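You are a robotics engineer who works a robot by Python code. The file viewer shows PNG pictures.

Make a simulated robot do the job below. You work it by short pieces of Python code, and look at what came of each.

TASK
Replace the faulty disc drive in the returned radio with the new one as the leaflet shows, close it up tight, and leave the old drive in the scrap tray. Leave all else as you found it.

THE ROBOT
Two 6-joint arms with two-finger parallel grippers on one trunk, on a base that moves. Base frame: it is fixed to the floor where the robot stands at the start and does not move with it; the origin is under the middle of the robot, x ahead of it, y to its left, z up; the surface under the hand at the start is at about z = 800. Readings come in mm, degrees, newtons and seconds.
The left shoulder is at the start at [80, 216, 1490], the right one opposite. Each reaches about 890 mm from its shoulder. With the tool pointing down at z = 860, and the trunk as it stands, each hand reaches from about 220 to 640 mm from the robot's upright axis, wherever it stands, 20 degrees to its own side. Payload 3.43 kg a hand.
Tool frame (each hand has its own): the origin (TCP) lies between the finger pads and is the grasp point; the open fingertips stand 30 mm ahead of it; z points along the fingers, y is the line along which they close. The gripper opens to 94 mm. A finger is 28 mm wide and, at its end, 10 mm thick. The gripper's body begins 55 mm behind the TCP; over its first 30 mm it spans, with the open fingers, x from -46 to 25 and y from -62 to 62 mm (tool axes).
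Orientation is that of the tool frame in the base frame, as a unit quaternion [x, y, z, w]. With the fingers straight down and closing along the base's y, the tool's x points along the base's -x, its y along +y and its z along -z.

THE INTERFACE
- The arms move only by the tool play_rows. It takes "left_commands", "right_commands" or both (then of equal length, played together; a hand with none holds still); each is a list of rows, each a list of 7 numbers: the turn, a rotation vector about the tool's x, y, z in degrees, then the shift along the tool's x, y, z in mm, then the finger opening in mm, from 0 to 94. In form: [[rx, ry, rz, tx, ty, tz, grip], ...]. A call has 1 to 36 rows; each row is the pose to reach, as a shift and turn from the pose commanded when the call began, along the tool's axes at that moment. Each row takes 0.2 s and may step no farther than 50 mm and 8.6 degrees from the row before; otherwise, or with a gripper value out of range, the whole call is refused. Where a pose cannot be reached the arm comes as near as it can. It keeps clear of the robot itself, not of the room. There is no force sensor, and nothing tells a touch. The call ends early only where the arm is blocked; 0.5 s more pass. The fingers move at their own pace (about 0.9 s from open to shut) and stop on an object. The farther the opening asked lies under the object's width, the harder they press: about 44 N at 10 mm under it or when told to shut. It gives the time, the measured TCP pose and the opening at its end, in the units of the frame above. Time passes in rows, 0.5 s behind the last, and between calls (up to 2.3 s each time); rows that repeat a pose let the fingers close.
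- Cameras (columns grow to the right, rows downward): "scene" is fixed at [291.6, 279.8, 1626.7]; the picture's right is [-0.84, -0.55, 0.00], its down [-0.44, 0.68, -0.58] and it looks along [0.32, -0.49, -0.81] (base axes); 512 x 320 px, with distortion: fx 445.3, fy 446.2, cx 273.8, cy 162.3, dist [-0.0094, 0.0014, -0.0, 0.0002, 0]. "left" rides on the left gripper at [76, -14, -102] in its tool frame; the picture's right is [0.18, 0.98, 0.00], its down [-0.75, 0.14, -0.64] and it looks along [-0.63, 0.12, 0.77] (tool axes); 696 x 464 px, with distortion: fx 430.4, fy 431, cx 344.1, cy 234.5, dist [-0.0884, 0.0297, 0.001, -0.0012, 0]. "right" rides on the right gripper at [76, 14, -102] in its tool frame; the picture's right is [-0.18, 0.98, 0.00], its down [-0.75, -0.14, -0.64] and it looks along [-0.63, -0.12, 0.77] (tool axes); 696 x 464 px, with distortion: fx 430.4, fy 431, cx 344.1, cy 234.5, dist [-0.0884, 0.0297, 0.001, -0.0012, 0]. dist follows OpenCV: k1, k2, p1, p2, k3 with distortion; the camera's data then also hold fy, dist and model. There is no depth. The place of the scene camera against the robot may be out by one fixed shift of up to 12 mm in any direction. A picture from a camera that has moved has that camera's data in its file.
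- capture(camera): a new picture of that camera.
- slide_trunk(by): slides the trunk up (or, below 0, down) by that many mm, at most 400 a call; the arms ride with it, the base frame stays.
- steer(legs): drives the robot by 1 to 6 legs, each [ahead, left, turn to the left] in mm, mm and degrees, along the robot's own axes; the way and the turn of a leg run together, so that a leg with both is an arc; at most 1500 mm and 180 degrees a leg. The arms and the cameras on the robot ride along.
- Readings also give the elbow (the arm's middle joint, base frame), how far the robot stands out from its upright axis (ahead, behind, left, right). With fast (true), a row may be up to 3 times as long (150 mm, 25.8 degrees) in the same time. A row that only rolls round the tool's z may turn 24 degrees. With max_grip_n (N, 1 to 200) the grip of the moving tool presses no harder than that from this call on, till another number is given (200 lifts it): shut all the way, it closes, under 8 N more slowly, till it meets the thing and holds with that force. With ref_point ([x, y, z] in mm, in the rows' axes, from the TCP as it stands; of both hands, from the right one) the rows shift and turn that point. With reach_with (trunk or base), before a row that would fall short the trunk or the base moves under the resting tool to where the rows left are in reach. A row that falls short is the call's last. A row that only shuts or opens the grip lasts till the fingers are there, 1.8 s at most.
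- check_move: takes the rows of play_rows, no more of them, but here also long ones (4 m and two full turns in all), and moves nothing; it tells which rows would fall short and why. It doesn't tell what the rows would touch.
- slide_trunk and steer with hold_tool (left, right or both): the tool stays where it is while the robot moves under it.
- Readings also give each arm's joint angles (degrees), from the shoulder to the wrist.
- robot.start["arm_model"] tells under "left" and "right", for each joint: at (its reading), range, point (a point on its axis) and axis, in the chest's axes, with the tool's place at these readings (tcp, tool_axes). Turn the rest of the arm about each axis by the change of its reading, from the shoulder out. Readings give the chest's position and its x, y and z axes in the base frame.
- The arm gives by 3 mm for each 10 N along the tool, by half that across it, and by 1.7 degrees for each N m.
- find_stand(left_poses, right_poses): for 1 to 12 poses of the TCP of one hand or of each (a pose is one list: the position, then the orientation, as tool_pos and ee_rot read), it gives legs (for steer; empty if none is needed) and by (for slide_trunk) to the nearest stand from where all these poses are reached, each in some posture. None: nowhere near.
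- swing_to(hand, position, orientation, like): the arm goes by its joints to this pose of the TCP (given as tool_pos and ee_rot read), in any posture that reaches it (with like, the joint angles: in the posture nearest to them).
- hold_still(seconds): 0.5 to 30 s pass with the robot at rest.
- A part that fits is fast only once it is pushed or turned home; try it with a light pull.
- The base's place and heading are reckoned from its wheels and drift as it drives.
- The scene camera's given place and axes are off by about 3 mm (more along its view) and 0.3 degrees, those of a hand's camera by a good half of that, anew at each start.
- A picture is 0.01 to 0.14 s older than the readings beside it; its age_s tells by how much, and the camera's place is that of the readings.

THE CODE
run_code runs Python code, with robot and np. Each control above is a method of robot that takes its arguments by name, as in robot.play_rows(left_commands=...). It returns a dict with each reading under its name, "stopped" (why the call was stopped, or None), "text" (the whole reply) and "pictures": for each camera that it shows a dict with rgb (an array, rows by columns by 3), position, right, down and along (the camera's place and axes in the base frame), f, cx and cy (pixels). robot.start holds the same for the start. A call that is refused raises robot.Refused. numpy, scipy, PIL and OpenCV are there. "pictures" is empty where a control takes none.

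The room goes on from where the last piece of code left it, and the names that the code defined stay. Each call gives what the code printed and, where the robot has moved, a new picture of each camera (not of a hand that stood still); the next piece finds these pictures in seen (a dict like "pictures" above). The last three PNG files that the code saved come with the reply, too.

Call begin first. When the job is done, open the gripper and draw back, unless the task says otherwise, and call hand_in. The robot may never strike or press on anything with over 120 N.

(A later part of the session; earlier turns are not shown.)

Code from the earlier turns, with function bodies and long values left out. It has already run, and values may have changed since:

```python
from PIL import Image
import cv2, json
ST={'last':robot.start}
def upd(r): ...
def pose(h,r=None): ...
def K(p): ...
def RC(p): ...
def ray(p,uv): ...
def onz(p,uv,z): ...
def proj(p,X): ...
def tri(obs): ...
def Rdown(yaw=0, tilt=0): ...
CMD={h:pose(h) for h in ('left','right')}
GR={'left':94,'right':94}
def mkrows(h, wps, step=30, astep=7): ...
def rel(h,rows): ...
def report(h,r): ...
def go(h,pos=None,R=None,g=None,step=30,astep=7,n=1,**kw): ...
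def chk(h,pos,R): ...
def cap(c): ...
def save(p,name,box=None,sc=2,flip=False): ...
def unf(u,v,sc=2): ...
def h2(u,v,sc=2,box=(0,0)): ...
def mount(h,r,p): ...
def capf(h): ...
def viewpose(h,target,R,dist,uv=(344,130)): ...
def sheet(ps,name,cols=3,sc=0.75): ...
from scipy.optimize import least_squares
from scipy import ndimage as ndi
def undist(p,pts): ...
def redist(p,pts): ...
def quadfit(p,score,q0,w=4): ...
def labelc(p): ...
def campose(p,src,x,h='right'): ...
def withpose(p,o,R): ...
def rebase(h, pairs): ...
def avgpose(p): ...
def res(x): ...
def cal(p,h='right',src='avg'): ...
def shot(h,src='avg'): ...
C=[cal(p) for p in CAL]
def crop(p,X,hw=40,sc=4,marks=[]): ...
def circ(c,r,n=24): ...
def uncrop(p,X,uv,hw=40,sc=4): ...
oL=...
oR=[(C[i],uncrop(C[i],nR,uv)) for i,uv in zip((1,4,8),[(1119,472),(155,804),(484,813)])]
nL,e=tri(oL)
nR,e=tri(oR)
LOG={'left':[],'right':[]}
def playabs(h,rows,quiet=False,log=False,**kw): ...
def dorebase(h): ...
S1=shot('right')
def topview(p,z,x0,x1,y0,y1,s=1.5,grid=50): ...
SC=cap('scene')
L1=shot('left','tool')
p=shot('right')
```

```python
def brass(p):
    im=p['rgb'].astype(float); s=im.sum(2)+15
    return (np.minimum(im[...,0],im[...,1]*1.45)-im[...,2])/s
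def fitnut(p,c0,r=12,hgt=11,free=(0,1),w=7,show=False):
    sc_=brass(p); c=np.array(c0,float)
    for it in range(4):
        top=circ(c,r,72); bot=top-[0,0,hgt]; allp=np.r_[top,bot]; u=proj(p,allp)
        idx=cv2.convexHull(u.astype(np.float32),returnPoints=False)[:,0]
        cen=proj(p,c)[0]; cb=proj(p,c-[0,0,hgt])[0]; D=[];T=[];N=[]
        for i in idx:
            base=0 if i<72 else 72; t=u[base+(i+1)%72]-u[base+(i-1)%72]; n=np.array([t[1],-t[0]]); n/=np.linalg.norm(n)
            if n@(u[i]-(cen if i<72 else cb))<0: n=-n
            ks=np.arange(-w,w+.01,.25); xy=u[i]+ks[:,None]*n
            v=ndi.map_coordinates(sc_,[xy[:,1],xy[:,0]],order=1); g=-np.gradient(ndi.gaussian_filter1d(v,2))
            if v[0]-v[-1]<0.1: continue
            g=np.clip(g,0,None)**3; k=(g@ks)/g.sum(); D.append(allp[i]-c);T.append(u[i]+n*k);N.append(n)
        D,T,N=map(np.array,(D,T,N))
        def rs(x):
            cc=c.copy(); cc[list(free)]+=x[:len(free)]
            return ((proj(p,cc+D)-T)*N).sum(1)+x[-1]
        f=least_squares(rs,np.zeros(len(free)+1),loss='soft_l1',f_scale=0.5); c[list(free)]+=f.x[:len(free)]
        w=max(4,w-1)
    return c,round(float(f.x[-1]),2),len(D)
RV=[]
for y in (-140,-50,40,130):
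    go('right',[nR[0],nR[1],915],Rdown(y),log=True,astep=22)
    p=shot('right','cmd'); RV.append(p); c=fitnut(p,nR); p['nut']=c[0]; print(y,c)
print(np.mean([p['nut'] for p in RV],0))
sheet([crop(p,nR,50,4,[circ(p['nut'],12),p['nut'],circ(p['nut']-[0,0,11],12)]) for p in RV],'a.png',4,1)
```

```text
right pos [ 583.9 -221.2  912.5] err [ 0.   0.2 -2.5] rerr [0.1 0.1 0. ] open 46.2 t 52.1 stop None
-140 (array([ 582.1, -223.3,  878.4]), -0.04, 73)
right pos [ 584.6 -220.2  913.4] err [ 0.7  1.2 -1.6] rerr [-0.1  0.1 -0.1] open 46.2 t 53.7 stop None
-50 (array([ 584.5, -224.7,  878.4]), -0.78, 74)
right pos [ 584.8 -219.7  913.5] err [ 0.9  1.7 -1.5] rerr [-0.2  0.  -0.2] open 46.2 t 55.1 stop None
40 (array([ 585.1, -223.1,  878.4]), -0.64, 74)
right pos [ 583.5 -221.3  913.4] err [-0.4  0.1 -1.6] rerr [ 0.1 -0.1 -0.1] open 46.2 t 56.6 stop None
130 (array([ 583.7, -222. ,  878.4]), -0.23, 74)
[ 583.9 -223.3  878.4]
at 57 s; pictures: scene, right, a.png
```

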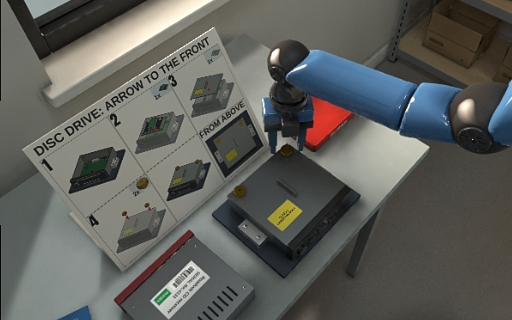

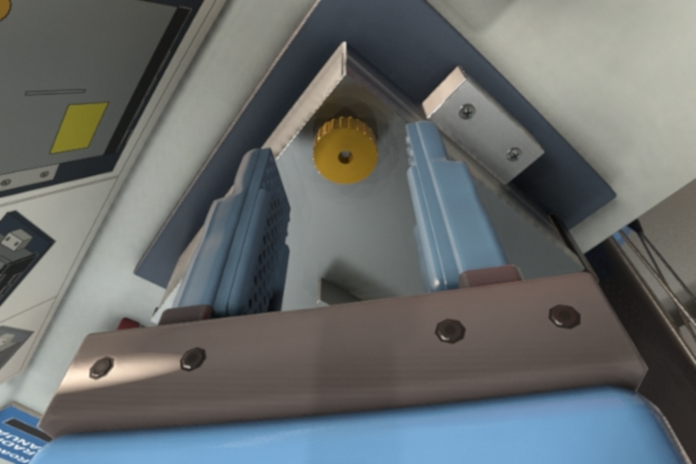

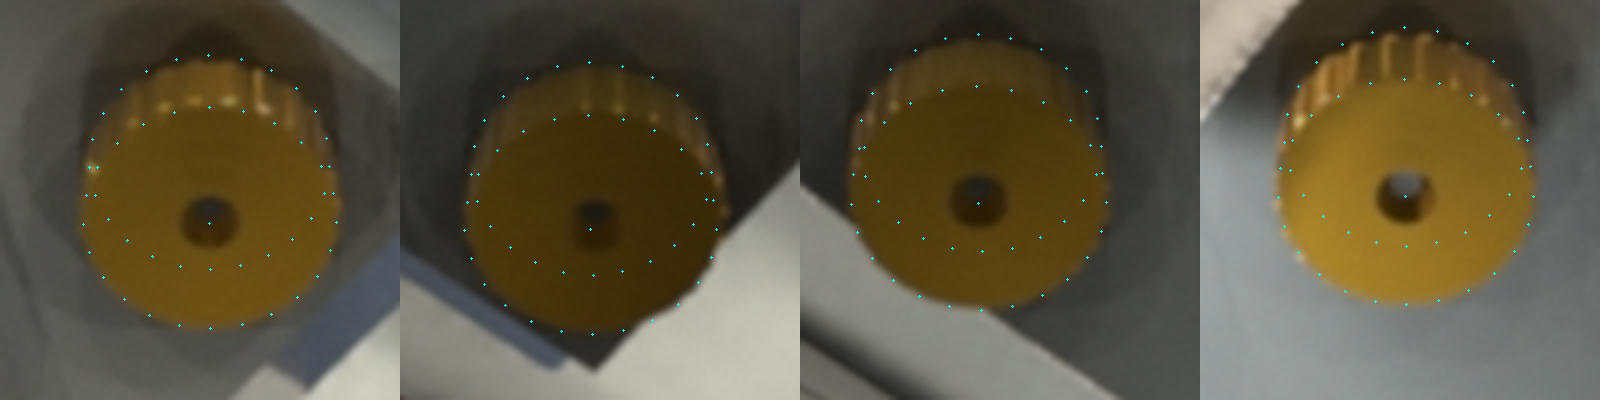

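```python
print([fitnut(cal(p,'right','tool'),nR)[0] for p in RV])
cR=np.array([583.9,-223.0])
go('right',[*cR,915],Rdown(-150),astep=22)
go('right',[*cR,899.5],n=3)
p=shot('right','tool'); print(fitnut(p,nR))
go('right',g=0)
p1=shot('right','tool')
go('right',R=Rdown(-120),astep=4)
p2=shot('right','tool')
sheet([crop(q,nR,100,3) for q in (p,p1,p2)],'a.png',3,1)
```

```text
[array([ 583.5, -222.3,  878.4]), array([ 584.9, -222.6,  878.4]), array([ 585.2, -221.7,  878.4]), array([ 583.8, -222.6,  878.4])]
NOTE ['right hand out of reach, approached as far as the arm can: row 3 (row 3: joint 6 at its end (1 is at the shoulder); short by 1.0 mm and 18.0 degrees)']
right pos [ 583.1 -220.9  913.8] err [-0.8  2.1 -1.2] rerr [ 0.   0.  38.1] open 46.2 t 57.7 stop None
Traceback (most recent call last):
  File "code17", line 4, in <module>
    go('right',[*cR,915],Rdown(-150),astep=22)
    ~~^^^^^^^^^^^^^^^^^^^^^^^^^^^^^^^^^^^^^^^^
  File "code2", line 64, in go
    return playabs(h,mkrows(h,[(pos,R,g,n)],step,astep),**kw)
  File "code14", line 12, in playabs
    report(h,r); CMD[h]=pose(h,r); LOG[h]=[]; raise RuntimeError('stopped/short: '+str(r['stopped']))
                                              ^^^^^^^^^^^^^^^^^^^^^^^^^^^^^^^^^^^^^^^^^^^^^^^^^^^^^^^
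RuntimeError: stopped/short: None
at 58 s; pictures: scene, right
```

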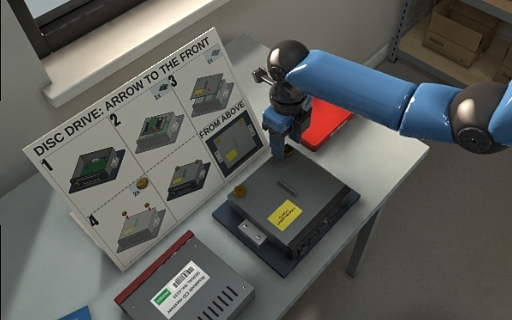

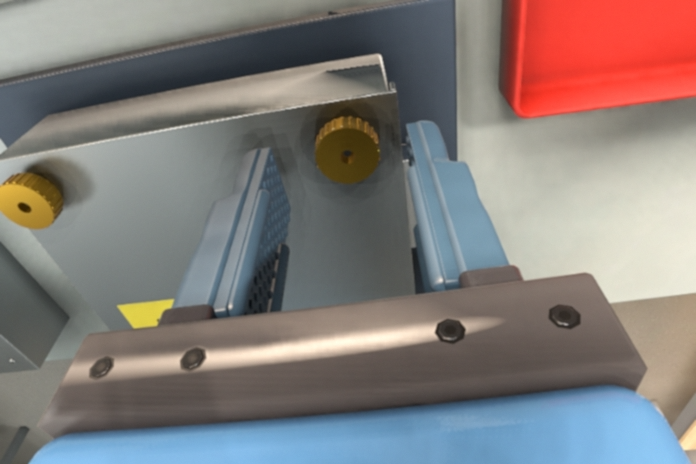

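```python
def rel(h,rows):
    p0,R0=CMD[h]; out=[]; prev=np.zeros(3)
    for p,R,g in rows:
        v=(R0.inv()*R).as_rotvec(degrees=True); a=np.linalg.norm(v)
        if a>1e-6:
            v=min([v,v*(a-360)/a],key=lambda w:np.linalg.norm(w-prev))
        prev=v; out.append(list(map(float,list(v)+list(R0.inv().apply(p-p0))+[g])))
    return out
def yawof(R):
    x=-R.apply([1,0,0]); return np.degrees(np.arctan2(x[1],x[0]))
def roll(h,y1,pos=None,g=None,astep=22,y0=None,**kw):
    y0=yawof(CMD[h][1]) if y0 is None else y0; p0=CMD[h][0]; pos=p0 if pos is None else np.array(pos,float); g=GR[h] if g is None else g
    if np.linalg.norm(pos-p0)>1e-6: astep=min(astep,8)
    n=max(1,int(np.ceil(abs(y1-y0)/astep)),int(np.ceil(np.linalg.norm(pos-p0)/30)))
    return playabs(h,[(p0+(pos-p0)*i/n,Rdown(y0+(y1-y0)*i/n),g) for i in range(1,n+1)],**kw)
print(yawof(CMD['right'][1]))
cR=np.array([584.3,-222.3])
go('right',[*cR,915],Rdown(160),log=True)
for y in (100,40,-20,-80,-150): roll('right',y,log=True)
dorebase('right')
go('right',[*cR,915],Rdown(-150))
p=shot('right','tool'); print(fitnut(p,nR))
```

```text
171.85327101427782
right pos [ 586.1 -221.9  916. ] err [1.8 0.4 1. ] rerr [-0.  -0.1  0.1] open 46.2 t 58.6 stop None
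right pos [ 586.  -222.2  915.7] err [1.7 0.1 0.7] rerr [-0.1 -0.1  0. ] open 46.2 t 59.6 stop None
right pos [ 585.2 -222.   915.4] err [0.9 0.3 0.4] rerr [ 0.1 -0.1  0.1] open 46.2 t 60.6 stop None
right pos [ 585.4 -223.7  915.9] err [ 1.1 -1.4  0.9] rerr [ 0.1 -0.1  0.1] open 46.2 t 61.7 stop None
right pos [ 585.4 -223.4  915.6] err [ 1.1 -1.1  0.6] rerr [-0.2 -0.   0.2] open 46.2 t 62.7 stop None
right pos [ 585.5 -222.3  916.1] err [1.2 0.  1.1] rerr [ 0.1 -0.2  0.1] open 46.2 t 64.0 stop None
dR [-0.03, 0.0, -0.12] resid [0.33, 0.7, 0.24]
right pos [ 582.7 -222.3  915.8] err [-1.6  0.   0.8] rerr [-0.1 -0.2 -0. ] open 46.2 t 64.5 stop None
(array([ 582.4, -222.7,  878.4]), -0.08, 72)
at 65 s; pictures: scene, right
```

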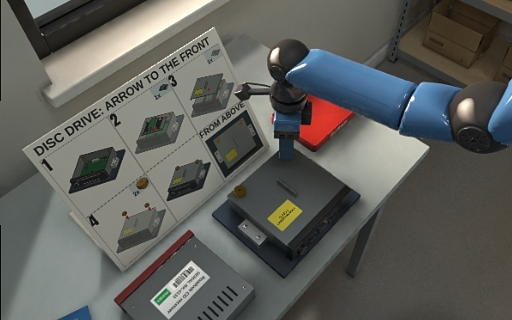

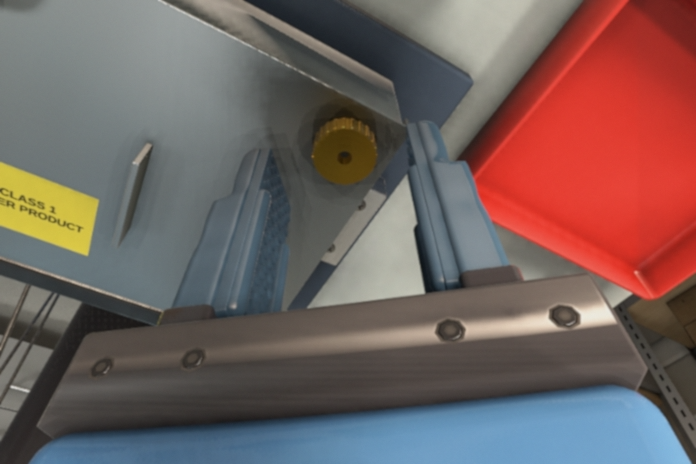

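```python
go('right',[*cR,897.5],n=3)
p=shot('right','tool'); print(fitnut(p,nR))
go('right',g=0)
p1=shot('right','tool')
roll('right',-120,astep=4)
p2=shot('right','tool')
sheet([q['rgb'][100:320,230:470] for q in (p,p1,p2)],'a.png',3,2.2)
```

```text
right pos [ 585.3 -221.1  896.9] err [ 1.   1.2 -0.6] rerr [ 0.1 -0.3 -0. ] open 46.2 t 65.5 stop None
(array([ 585.1, -221.4,  878.4]), -0.48, 66)
right pos [ 585.  -221.4  897.4] err [ 0.7  0.9 -0.1] rerr [ 0.1 -0.3 -0. ] open 22.3 t 66.5 stop None
right pos [ 584.9 -221.5  897.4] err [ 0.6  0.8 -0.1] rerr [ 0.1  0.3 -0. ] open 22.3 t 68.4 stop None
at 68 s; pictures: scene, right, a.png
```

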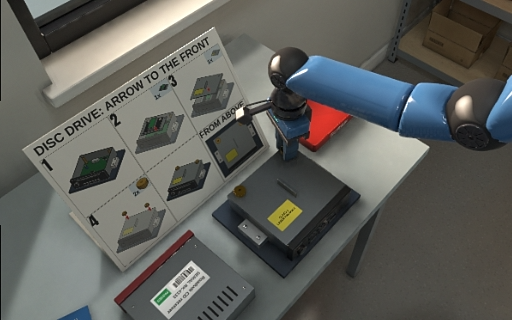

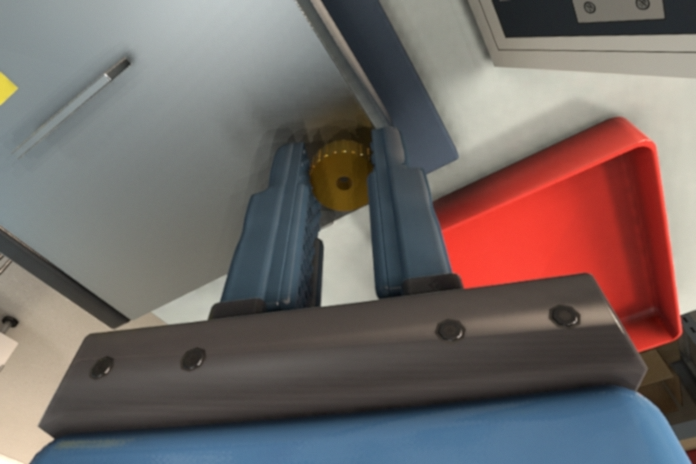

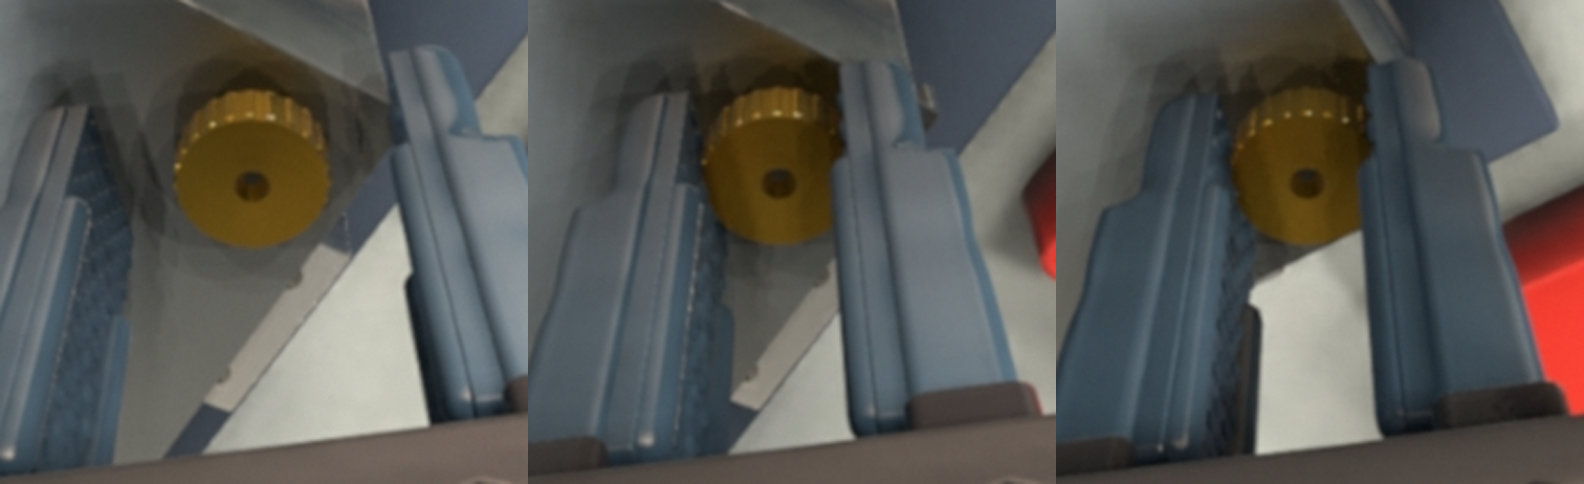

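```python
ims=[p2]
for y in (-30,60,150):
    roll('right',y,astep=12); ims.append(shot('right','tool'))
go('right',[*cR,901.5],n=2); ims.append(shot('right','tool'))
go('right',[*cR,898.5],n=1)
sheet([q['rgb'][100:320,230:470] for q in ims],'a.png',3,2.2)
```

```text
right pos [ 583.6 -221.1  899.4] err [-0.7  1.2  1.9] rerr [ 0.1 -0.  -0.1] open 22.2 t 70.3 stop None
right pos [ 583.5 -220.9  899.6] err [-0.8  1.4  2.1] rerr [ 0.1 -0.2 -0. ] open 22.2 t 72.2 stop None
right pos [ 583.3 -221.   899.8] err [-1.   1.3  2.3] rerr [ 0.2 -0.2 -0.5] open 22.2 t 74.2 stop None
right pos [ 583.3 -221.   899.8] err [-1.   1.3 -1.7] rerr [ 0.1 -0.1 -0.5] open 22.2 t 74.7 stop None
right pos [ 583.3 -221.   899.8] err [-1.   1.3  1.3] rerr [ 0.1 -0.1 -0.5] open 22.2 t 75.2 stop None
at 75 s; pictures: scene, right, a.png
```

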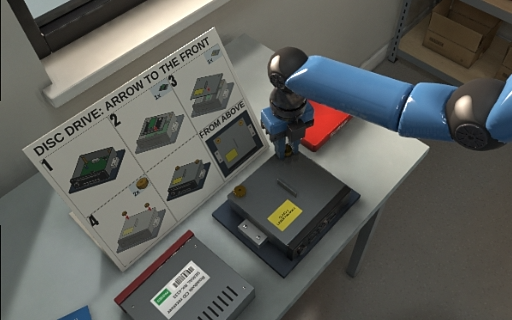

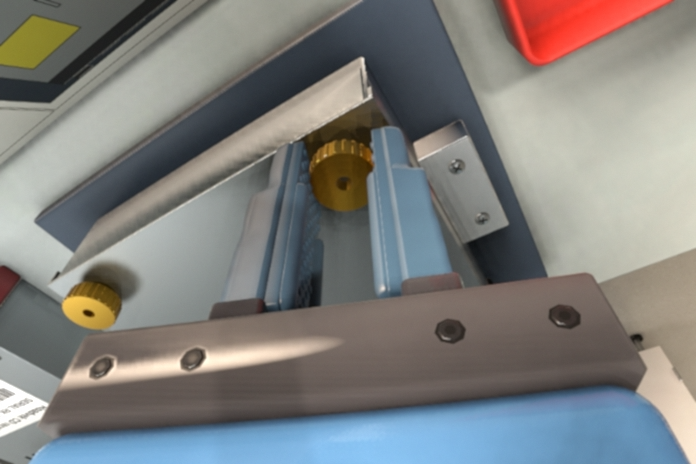

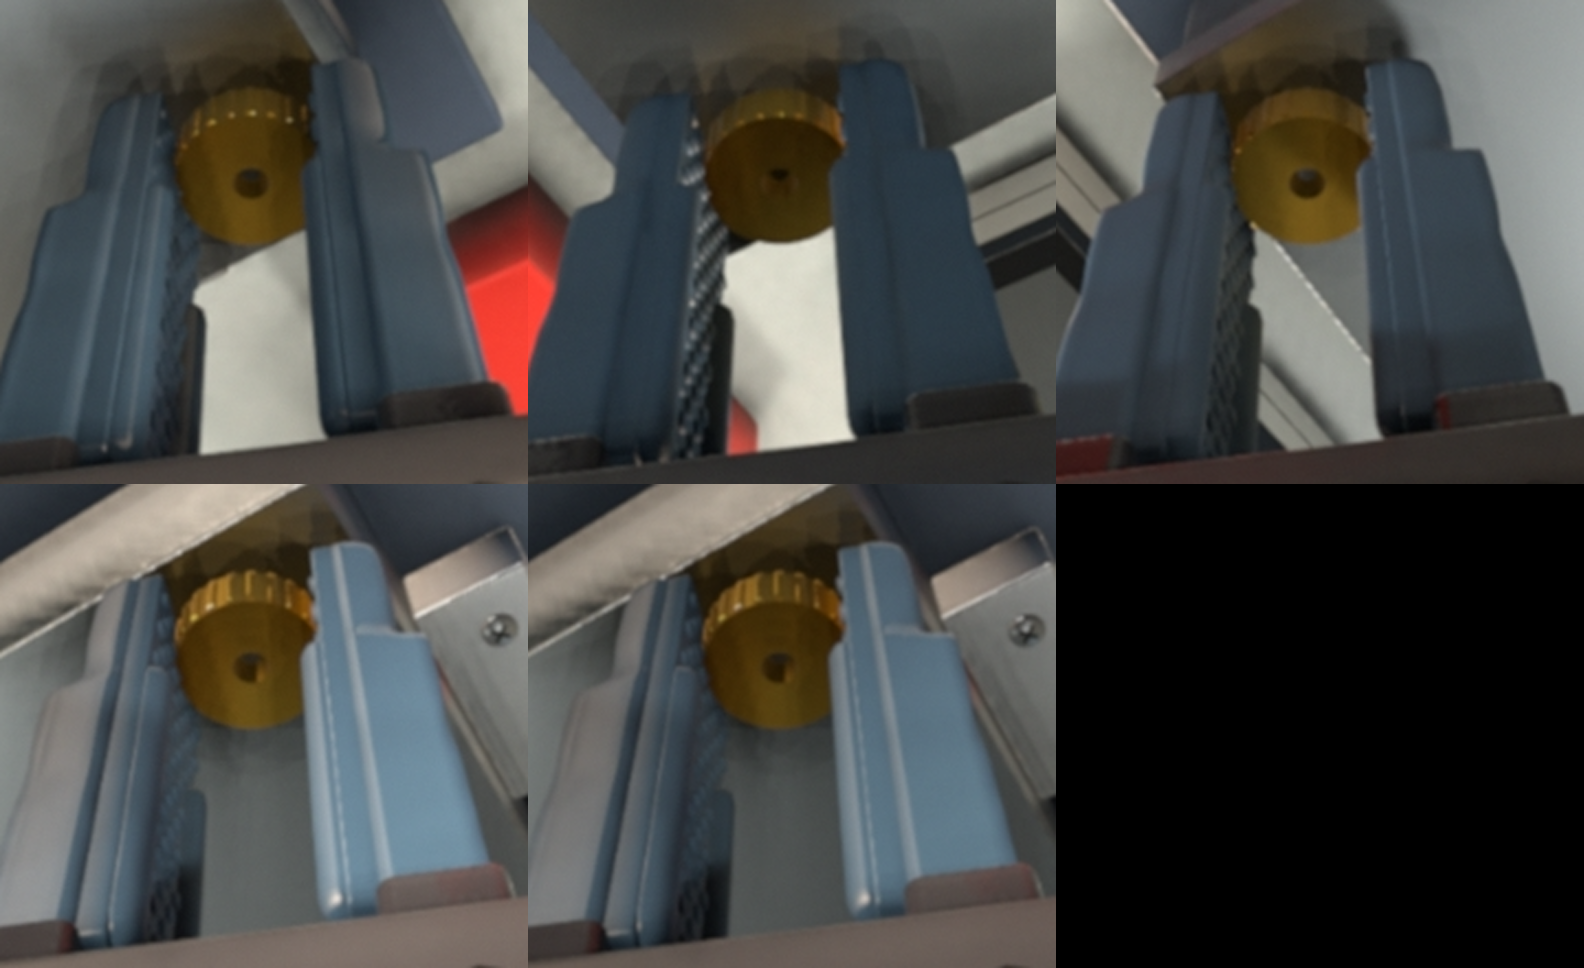

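```python
def imgshift(a,b):
    # mean flow of the background (upper picture part) between two shots
    A=cv2.GaussianBlur(cv2.cvtColor(a['rgb'],cv2.COLOR_RGB2GRAY),(0,0),1.2); B=cv2.GaussianBlur(cv2.cvtColor(b['rgb'],cv2.COLOR_RGB2GRAY),(0,0),1.2)
    m=np.zeros_like(A); m[5:260,5:690]=255; m[110:,200:480]=0
    pts=cv2.goodFeaturesToTrack(A,40,0.03,8,mask=m)
    q,st,_=cv2.calcOpticalFlowPyrLK(A,B,pts,None,winSize=(21,21),maxLevel=3)
    return float(np.median(np.linalg.norm((q-pts)[st[:,0]==1][:,0],axis=1)))
def unstroke(c,z,ya,yb,first=False):
    # z: grip height now
    if not first:
        go('right',[*c,z],quiet=True); go('right',g=36,quiet=True); roll('right',ya,quiet=True); go('right',g=0,quiet=True)
    go('right',[*c,z+1],quiet=True)
    roll('right',yb,astep=15,quiet=True)
    a=shot('right','tool'); go('right',[*c,z+6],n=2,quiet=True); b=shot('right','tool')
    s=imgshift(a,b); print('z',round(z,1),'meas',a['tool'][0],b['tool'][0],'open',ST['last']['right_opening'],'flow',round(s,2))
    return s>2.5,b
zg=897.5+0.67; nst=1; ims=[]
for i in range(4):
    free,b=unstroke(cR,zg,-150,150); zg+=0.67; nst+=1; ims.append(b)
    if free: break
    go('right',[*cR,zg],quiet=True)
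print(free,nst)
sheet([q['rgb'][60:280,230:470] for q in ims],'a.png',4,1.7)
```

```text
z 898.2 meas [ 583.7 -221.6  898.9] [ 583.8 -221.6  898.9] open 22.3 flow 0.42
z 898.8 meas [ 582.9 -221.5  899.7] [ 583.  -221.6  899.7] open 22.0 flow 0.93
z 899.5 meas [ 583.6 -222.   900.9] [ 583.6 -222.   900.9] open 21.9 flow 0.27
z 900.2 meas [ 582.9 -222.3  901.2] [ 582.2 -222.   908.3] open 22.1 flow 6.17
True 5
at 121 s; pictures: scene, right, a.png
```

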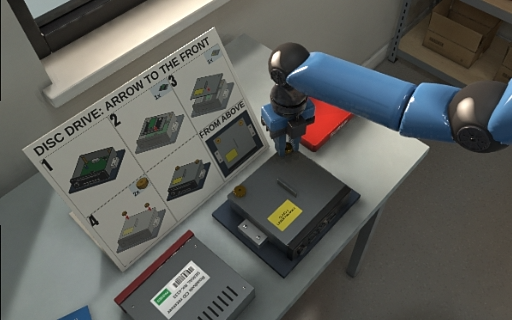

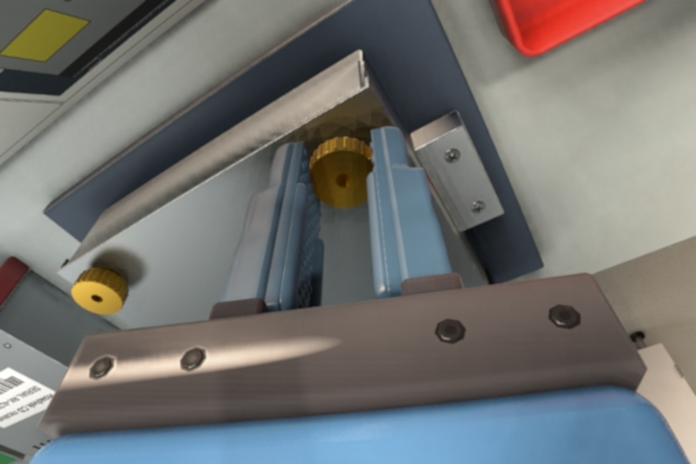

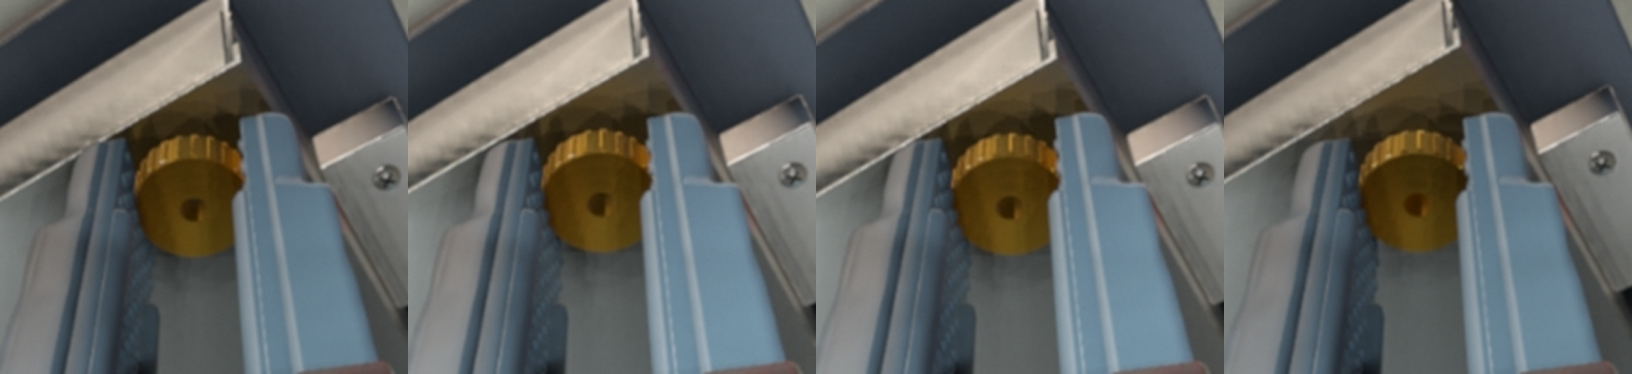

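```python
go('right',[*cR,925],step=4)
a=shot('right','tool')
go('right',[*cR,945])
roll('right',-9)
b=shot('right','tool')
go('right',[560,-200,945])
c=shot('right','tool')
save(a,'a.png',(200,40,500,280),3);save(b,'b.png',(200,40,500,280),3);save(c,'c.png')
```

```text
right pos [ 581.5 -222.   923.8] err [-2.8  0.3 -1.2] rerr [ 0.2 -0.2 -0.1] open 0.0 t 122.6 stop None
right pos [ 581.6 -222.4  945.4] err [-2.7 -0.1  0.4] rerr [ 0.2 -0.2 -0.1] open 0.0 t 123.3 stop None
right pos [ 582.4 -223.6  943.6] err [-1.9 -1.3 -1.4] rerr [-0.  -0.1  0.2] open 0.0 t 125.4 stop None
right pos [ 557.3 -200.8  945.3] err [-2.7 -0.8  0.3] rerr [-0.1 -0.2 -0.1] open 0.0 t 126.3 stop None
at 126 s; pictures: scene, right, a.png, b.png, c.png
```

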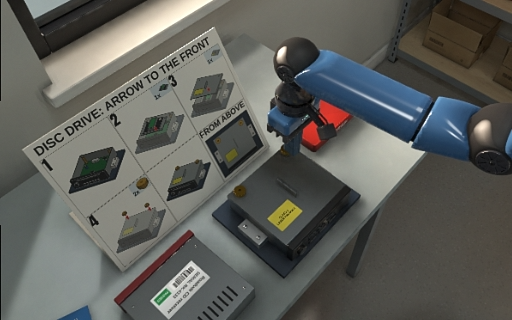

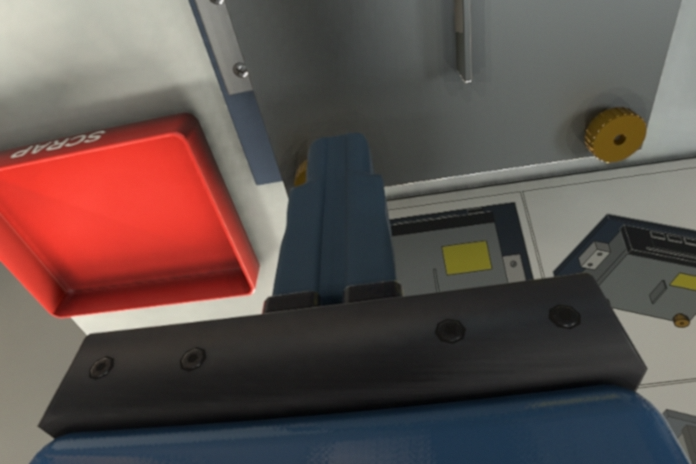

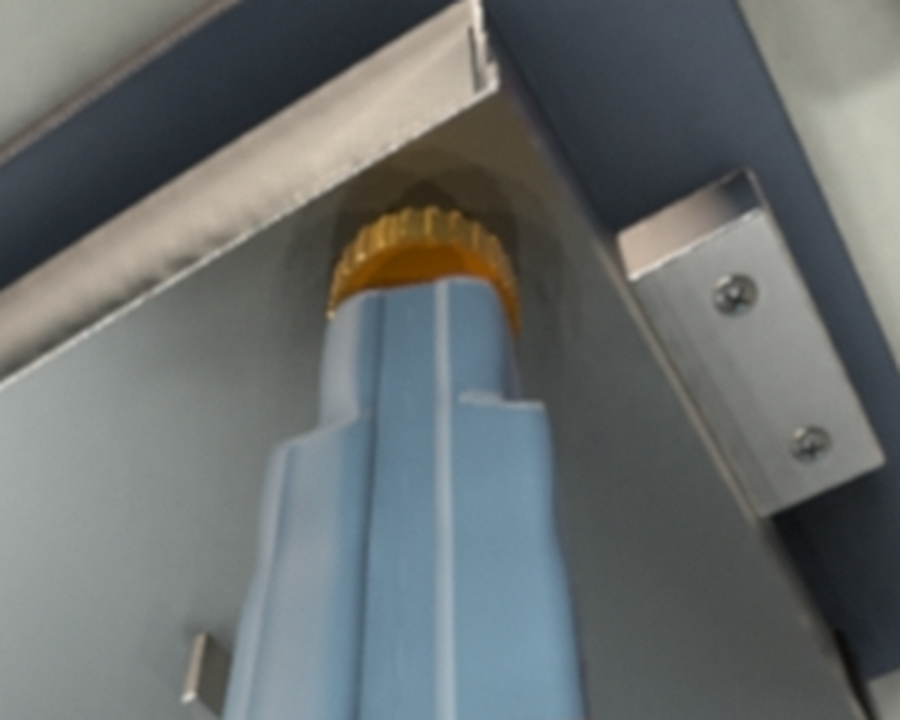

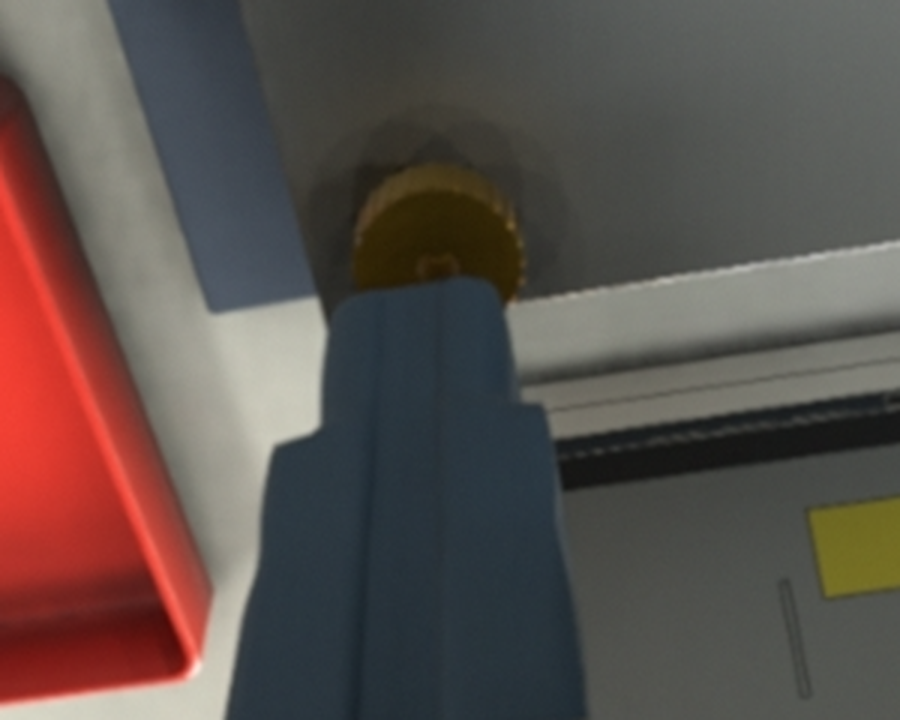

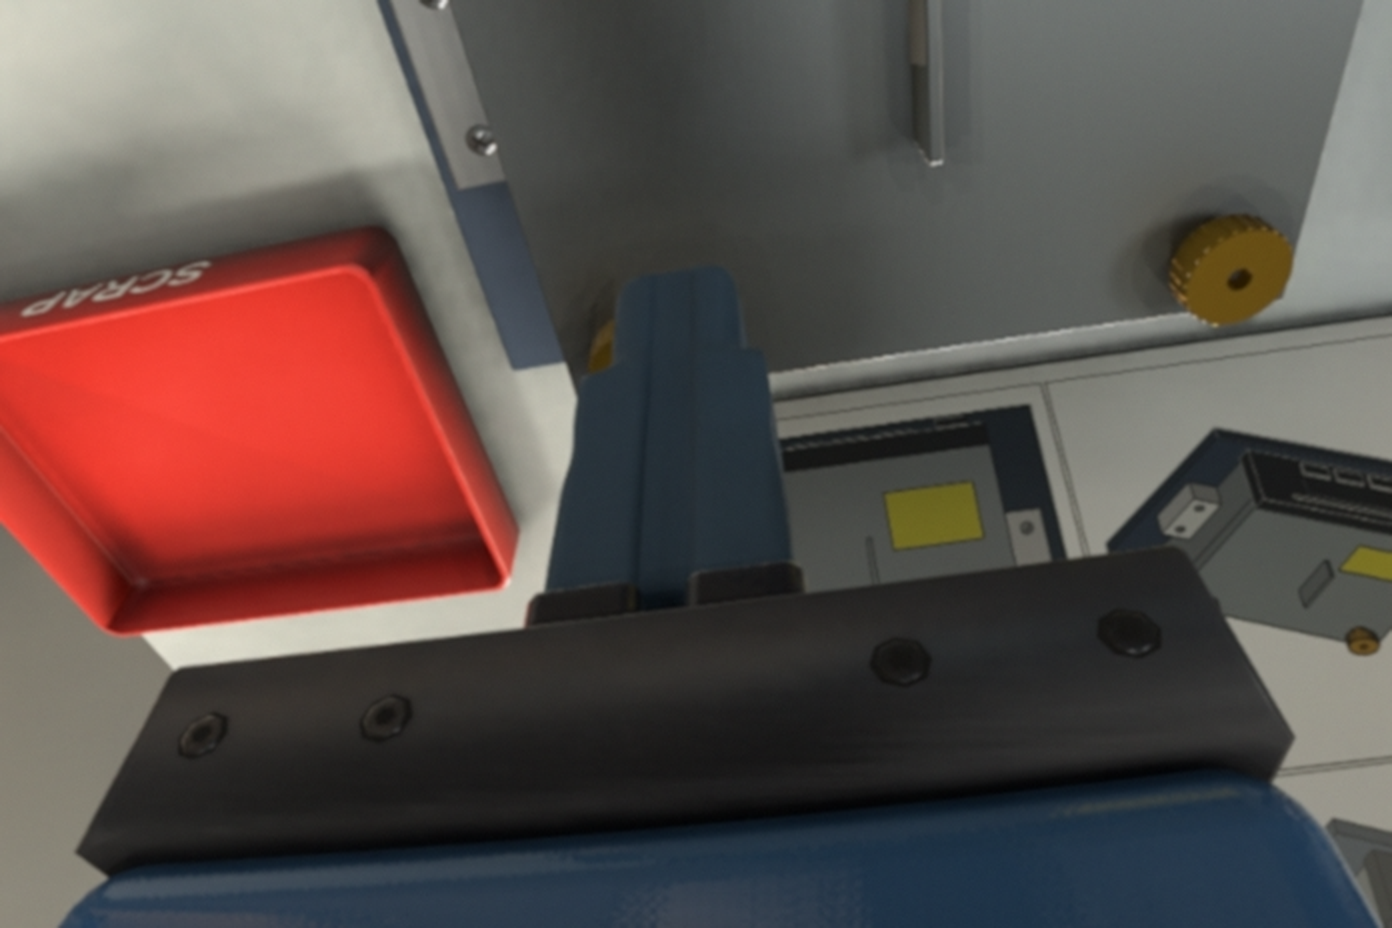

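```python
print(ST['last']['text'])
LOG['right']=[]
go('right',g=60)
go('right',[*cR,925],log=True)
RV=[]
for y in (-140,-50,40,130):
    roll('right',y,log=True); p=shot('right','tool'); RV.append(p); c=fitnut(p,nR+[0,0,3]); p['nut']=c[0]; print(y,c)
X,e=tri([(p,proj(p,p['nut'])[0]) for p in RV]); print(X,e)
sheet([crop(p,nR,50,4,[circ(p['nut'],12),p['nut']]) for p in RV],'a.png',4,1)
```

```text
time_s: 126.3
left_tool_pos: [483.1, 341.4, 1000.5]
left_ee_rot: [0.0, 1.0, 0.0, -0.003]
left_opening: 94.0
left_joint angles: [17.3, 11.4, 0.0, 96.6, -0.1, -108.3, -17.3]
left_elbow: [185.9, 245.0, 1142.2]
right_tool_pos: [557.3, -200.8, 945.3]
right_ee_rot: [0.078, 0.997, 0.001, 0.002]
right_opening: 0.0
right_joint angles: [-1.8, 19.9, 0.0, 74.6, 0.0, -94.3, 10.8]
right_elbow: [237.6, -213.8, 1163.0]
right joints allow a turn about the tool's z of: [160.0, -180.0]
trunk travel left (down, up): [-822.0, 18.0]
robot x, y, heading: [-3.1, -0.3, -0.1]
stands out: [606.0, 332.0, 403.0, 304.0]
chest position: [0.3, -0.2, 1489.7]
chest axes: [[1.0, 0.0, -0.0004], [0.0, 1.0, 0.0], [0.0004, 0.0, 1.0]]
right pos [ 557.6 -201.3  945. ] err [-2.4 -1.3  0. ] rerr [-0.1 -0.1 -0.1] open 60.3 t 127.6 stop None
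right pos [ 583.4 -223.1  926. ] err [-0.9 -0.8  1. ] rerr [-0.1  0.1 -0.1] open 60.3 t 128.5 stop None
right pos [ 582.2 -221.7  924.2] err [-2.1  0.6 -0.8] rerr [ 0.2 -0.   0. ] open 60.3 t 130.1 stop None
-140 (array([ 583.5, -221.5,  881.4]), -0.31, 67)
right pos [ 582.3 -221.2  924.2] err [-2.   1.1 -0.8] rerr [-0.1  0.1 -0.1] open 60.3 t 131.6 stop None
-50 (array([ 583.2, -221.8,  881.4]), -1.05, 74)
right pos [ 582.8 -221.3  924.8] err [-1.5  1.  -0.2] rerr [-0.1 -0.1 -0.1] open 60.3 t 133.0 stop None
40 (array([ 583.5, -221.5,  881.4]), -0.8, 73)
right pos [ 582.7 -222.9  924.3] err [-1.6 -0.6 -0.7] rerr [-0.   0.3 -0.2] open 60.3 t 134.4 stop None
130 (array([ 584.2, -222.9,  881.4]), -0.62, 74)
[ 583.6 -221.9  880.8] [0.43, 0.28, 0.55, 0.73]
at 134 s; pictures: scene, right, a.png
```

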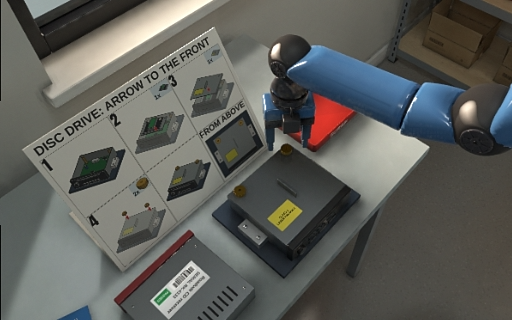

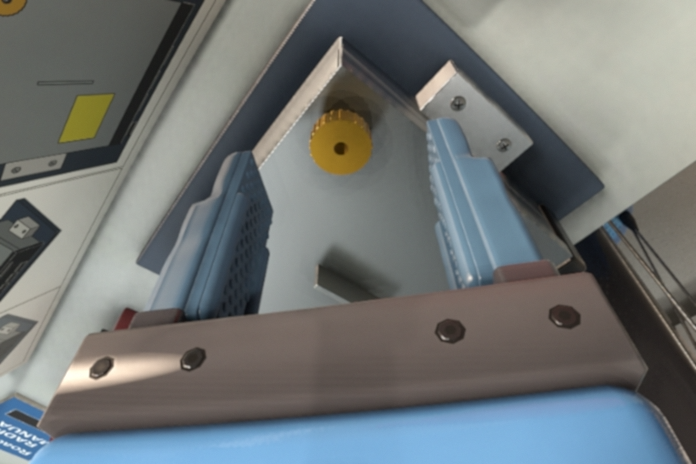

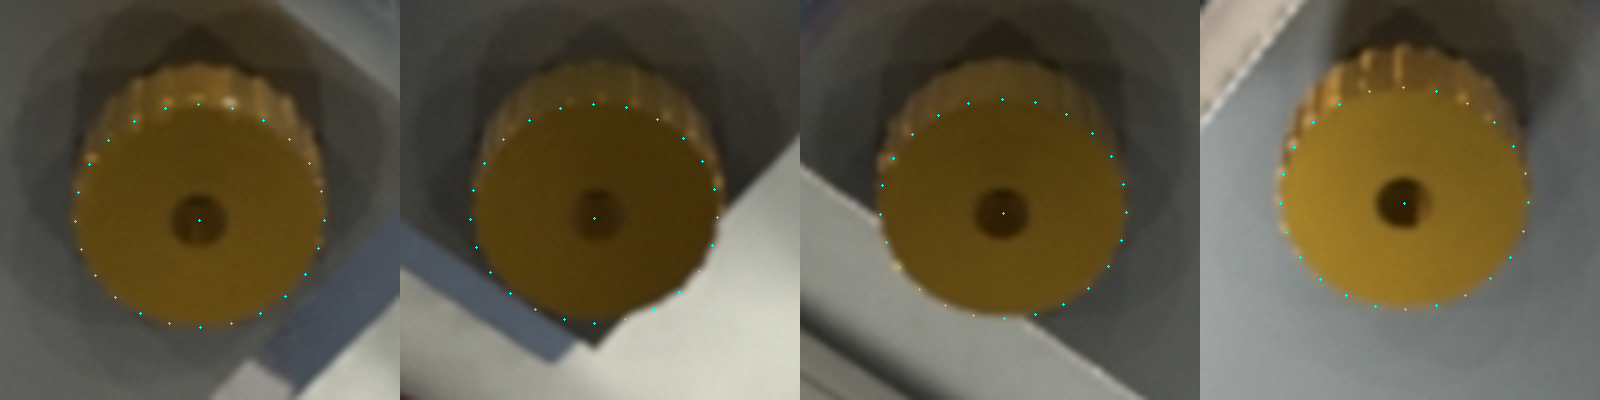

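```python
def centre(c,z,ztop,yaws=(130,40,-50,-140),g=44):
    go('right',[*c,z],g=g,step=8,quiet=True); offs=[];zs=[]
    for y in yaws:
        roll('right',y,quiet=True); p=shot('right','tool'); T,R=p['tool']; n=fitnut(p,[T[0],T[1],ztop])[0]
        ax=T+R.apply([0,0,1])*(T[2]-ztop); offs.append((n-ax)[:2]); zs.append(T[2]-z)
    offs=np.array(offs); print('offs',offs.round(1).tolist(),'mean',offs.mean(0),'dz',np.round(zs,1)); return np.array(c)+offs.mean(0),np.mean(zs)
cR,dz=centre(cR+[1.1,-0.1],901,881.2)
cR,dz=centre(cR,901,881.2,yaws=(-140,-50,40,130))
```

```text
offs [[-0.8, 0.0], [1.2, 1.3], [-0.5, 0.5], [-0.2, 0.1]] mean [-0.1  0.5] dz [-0.5  0.6 -0.3  0. ]
offs [[1.0, -0.3], [-0.5, -0.6], [0.7, 0.3], [0.2, -0.3]] mean [ 0.3 -0.2] dz [-2.  -1.  -0.3 -1. ]
at 145 s; pictures: scene, right
```

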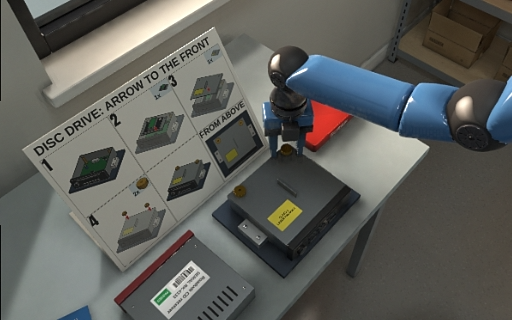

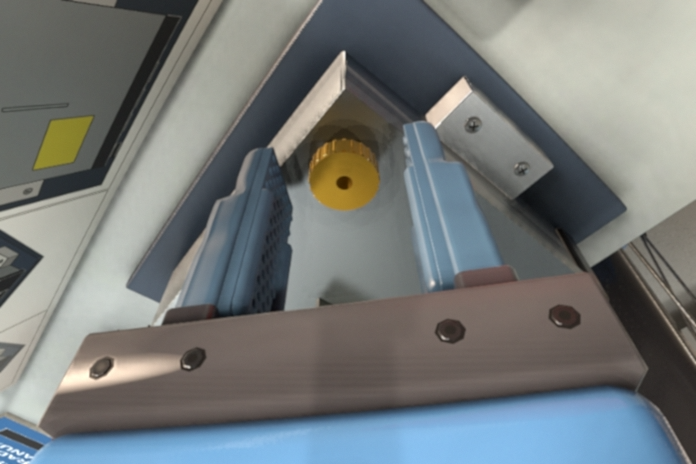

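```python
roll('right',-150,quiet=True); go('right',[*cR,899]); go('right',g=0)
ims=[shot('right','tool')]
go('right',[*cR,900]); roll('right',150,astep=15)
ims.append(shot('right','tool'))
def nutshift(a,b):
    A=cv2.cvtColor(a['rgb'],cv2.COLOR_RGB2GRAY); B=cv2.cvtColor(b['rgb'],cv2.COLOR_RGB2GRAY)
    def holey(p):
        m=brass(p)[100:260,330:352].mean(1)>0.2; i=np.where(m)[0]; return 100+i.max() if len(i) else -1
    return holey(a),holey(b)
for z in (901.5,903,904.5,906):
    go('right',[*cR,z]); ims.append(shot('right','tool')); print('flow',round(imgshift(ims[1],ims[-1]),2),nutshift(ims[1],ims[-1]))
sheet([q['rgb'][40:260,230:470] for q in ims],'a.png',3,2.2)
```

```text
right pos [ 584.3 -221.1  898.4] err [-1.3  1.1 -0.6] rerr [-0.1 -0.1 -0.3] open 44.6 t 148.6 stop None
right pos [ 583.2 -221.   899.5] err [-2.4  1.2  0.5] rerr [-0.1  0.2 -0.5] open 22.1 t 149.8 stop None
right pos [ 583.2 -221.   899.5] err [-2.4  1.2 -0.5] rerr [-0.1  0.2 -0.5] open 22.1 t 150.7 stop None
right pos [ 584.4 -222.3  900.3] err [-1.2 -0.1  0.3] rerr [ 0.1 -0.1 -0.2] open 22.1 t 155.1 stop None
right pos [ 583.8 -222.6  901.4] err [-1.8 -0.4 -0.1] rerr [ 0.1 -0.  -0.1] open 22.1 t 155.5 stop None
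flow 1.62 (np.int64(212), np.int64(212))
right pos [ 584.9 -222.4  904.4] err [-0.7 -0.2  1.4] rerr [ 0.2 -0.2 -0.1] open 22.1 t 155.9 stop None
flow 3.02 (np.int64(212), np.int64(212))
right pos [ 585.4 -222.9  906.3] err [-0.2 -0.7  1.8] rerr [ 0.2 -0.2 -0.1] open 22.1 t 156.4 stop None
flow 5.13 (np.int64(212), np.int64(212))
right pos [ 585.8 -222.2  907. ] err [ 0.2 -0.   1. ] rerr [ 0.2 -0.2 -0.1] open 22.1 t 157.0 stop None
flow 6.26 (np.int64(212), np.int64(212))
at 157 s; pictures: scene, right, a.png
```

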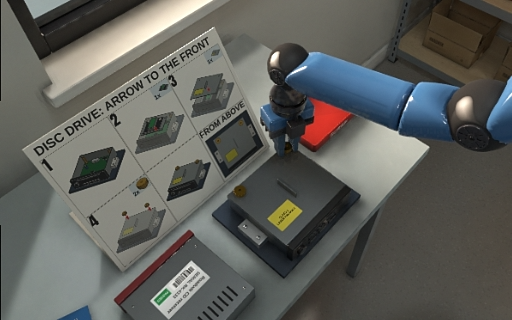

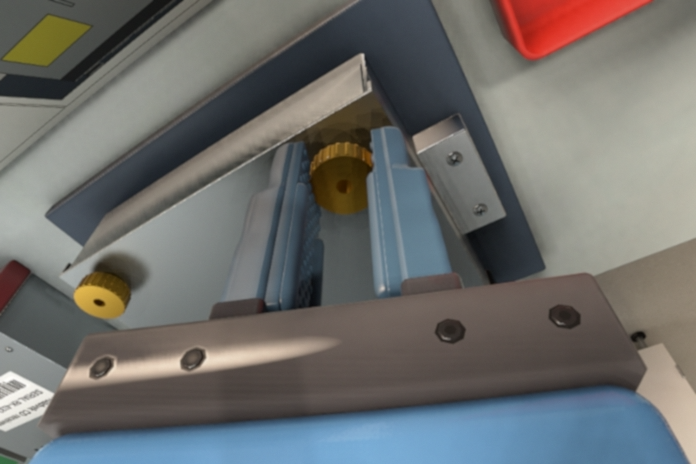

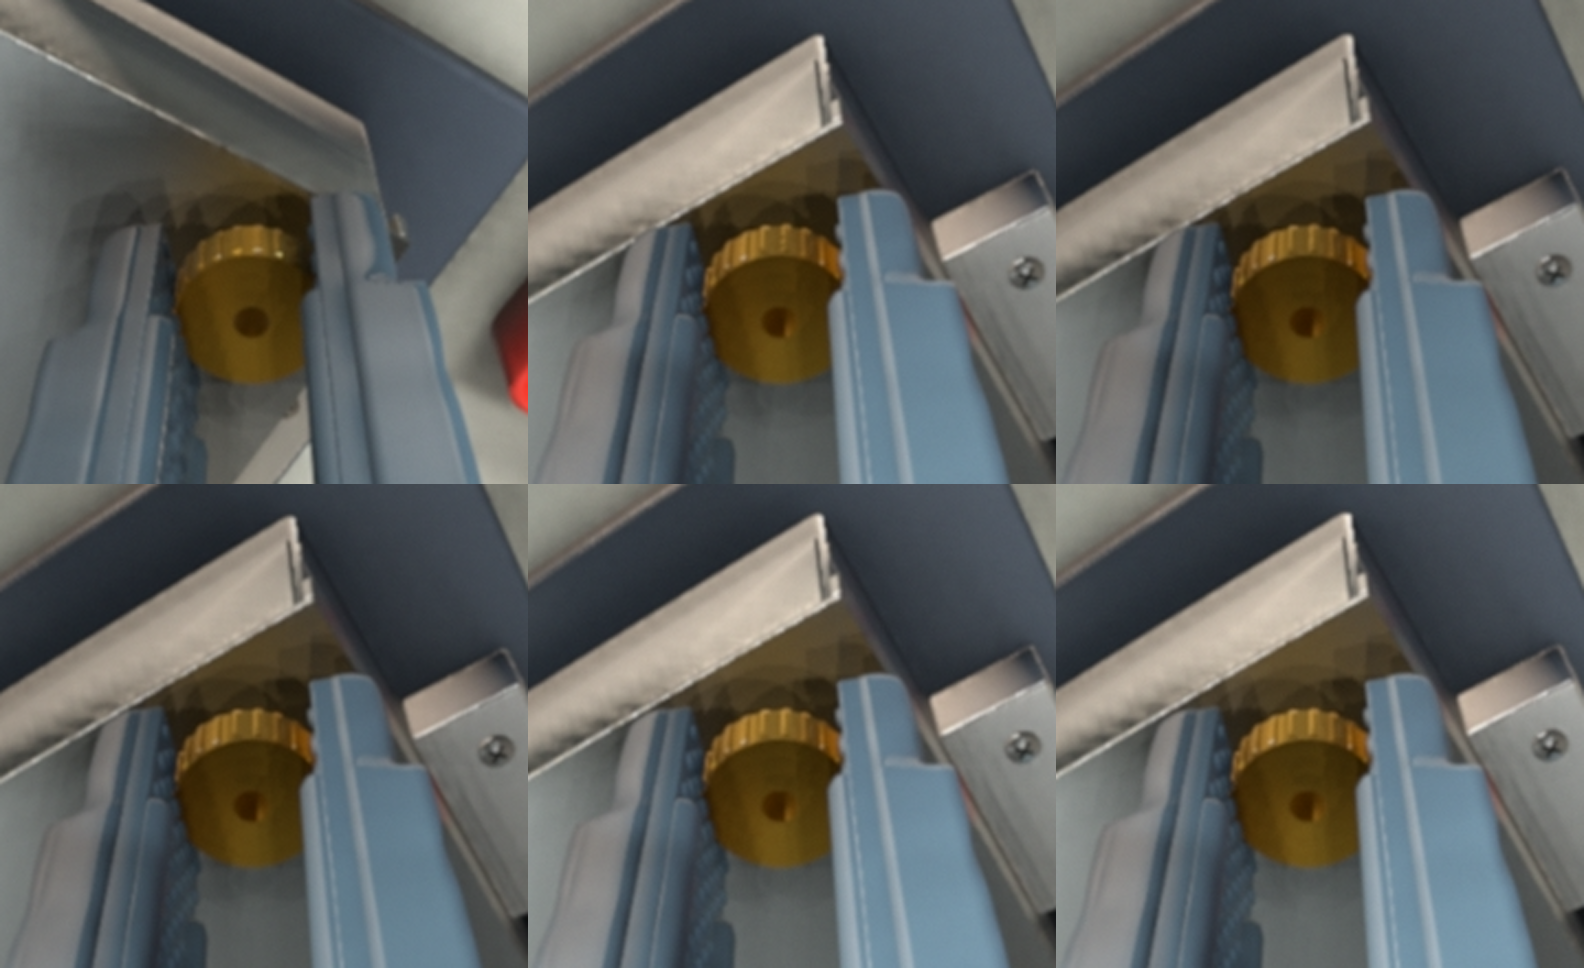

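```python
ims=[ims[-1]]
for z in (907.5,909,910.5,912,913.5,915,918,921):
    go('right',[*cR,z]); ims.append(shot('right','tool')); f_=imgshift(ims[-2],ims[-1]); ns=nutshift(ims[0],ims[-1]); print('flow',round(f_,2),ns)
    if abs(ns[0]-ns[1])>2 or pose('right')[0][2]<z-3: break
sheet([q['rgb'][40:260,230:470] for q in ims],'a.png',3,2.2)
```

```text
right pos [ 585.3 -222.2  909.3] err [-0.3 -0.   1.8] rerr [ 0.1 -0.  -0.1] open 22.1 t 157.6 stop None
flow 1.99 (np.int64(212), np.int64(212))
right pos [ 586.3 -221.1  909.6] err [0.7 1.1 0.6] rerr [ 0.2 -0.2 -0.1] open 22.1 t 158.2 stop None
flow 2.15 (np.int64(212), np.int64(212))
right pos [ 584.7 -221.6  911.1] err [-0.9  0.6  0.6] rerr [ 0.1 -0.  -0.1] open 22.1 t 158.6 stop None
flow 1.58 (np.int64(212), np.int64(212))
right pos [ 585.4 -221.9  913.8] err [-0.2  0.3  1.8] rerr [ 0.1 -0.  -0.1] open 22.1 t 159.1 stop None
flow 3.07 (np.int64(212), np.int64(212))
right pos [ 584.4 -221.8  914. ] err [-1.2  0.4  0.5] rerr [ 0.1 -0.  -0.1] open 22.1 t 159.8 stop None
flow 3.18 (np.int64(212), np.int64(212))
right pos [ 584.3 -221.9  914.4] err [-1.3  0.3 -0.6] rerr [ 0.1 -0.  -0.1] open 22.1 t 160.2 stop None
flow 2.09 (np.int64(212), np.int64(212))
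right pos [ 585.2 -222.5  919. ] err [-0.4 -0.3  1. ] rerr [ 0.2 -0.2 -0.1] open 22.1 t 160.8 stop None
flow 4.65 (np.int64(212), np.int64(212))
right pos [ 585.  -223.   922.2] err [-0.6 -0.8  1.2] rerr [ 0.1 -0.  -0.1] open 22.1 t 161.4 stop None
flow 2.98 (np.int64(212), np.int64(212))
at 161 s; pictures: scene, right, a.png
```

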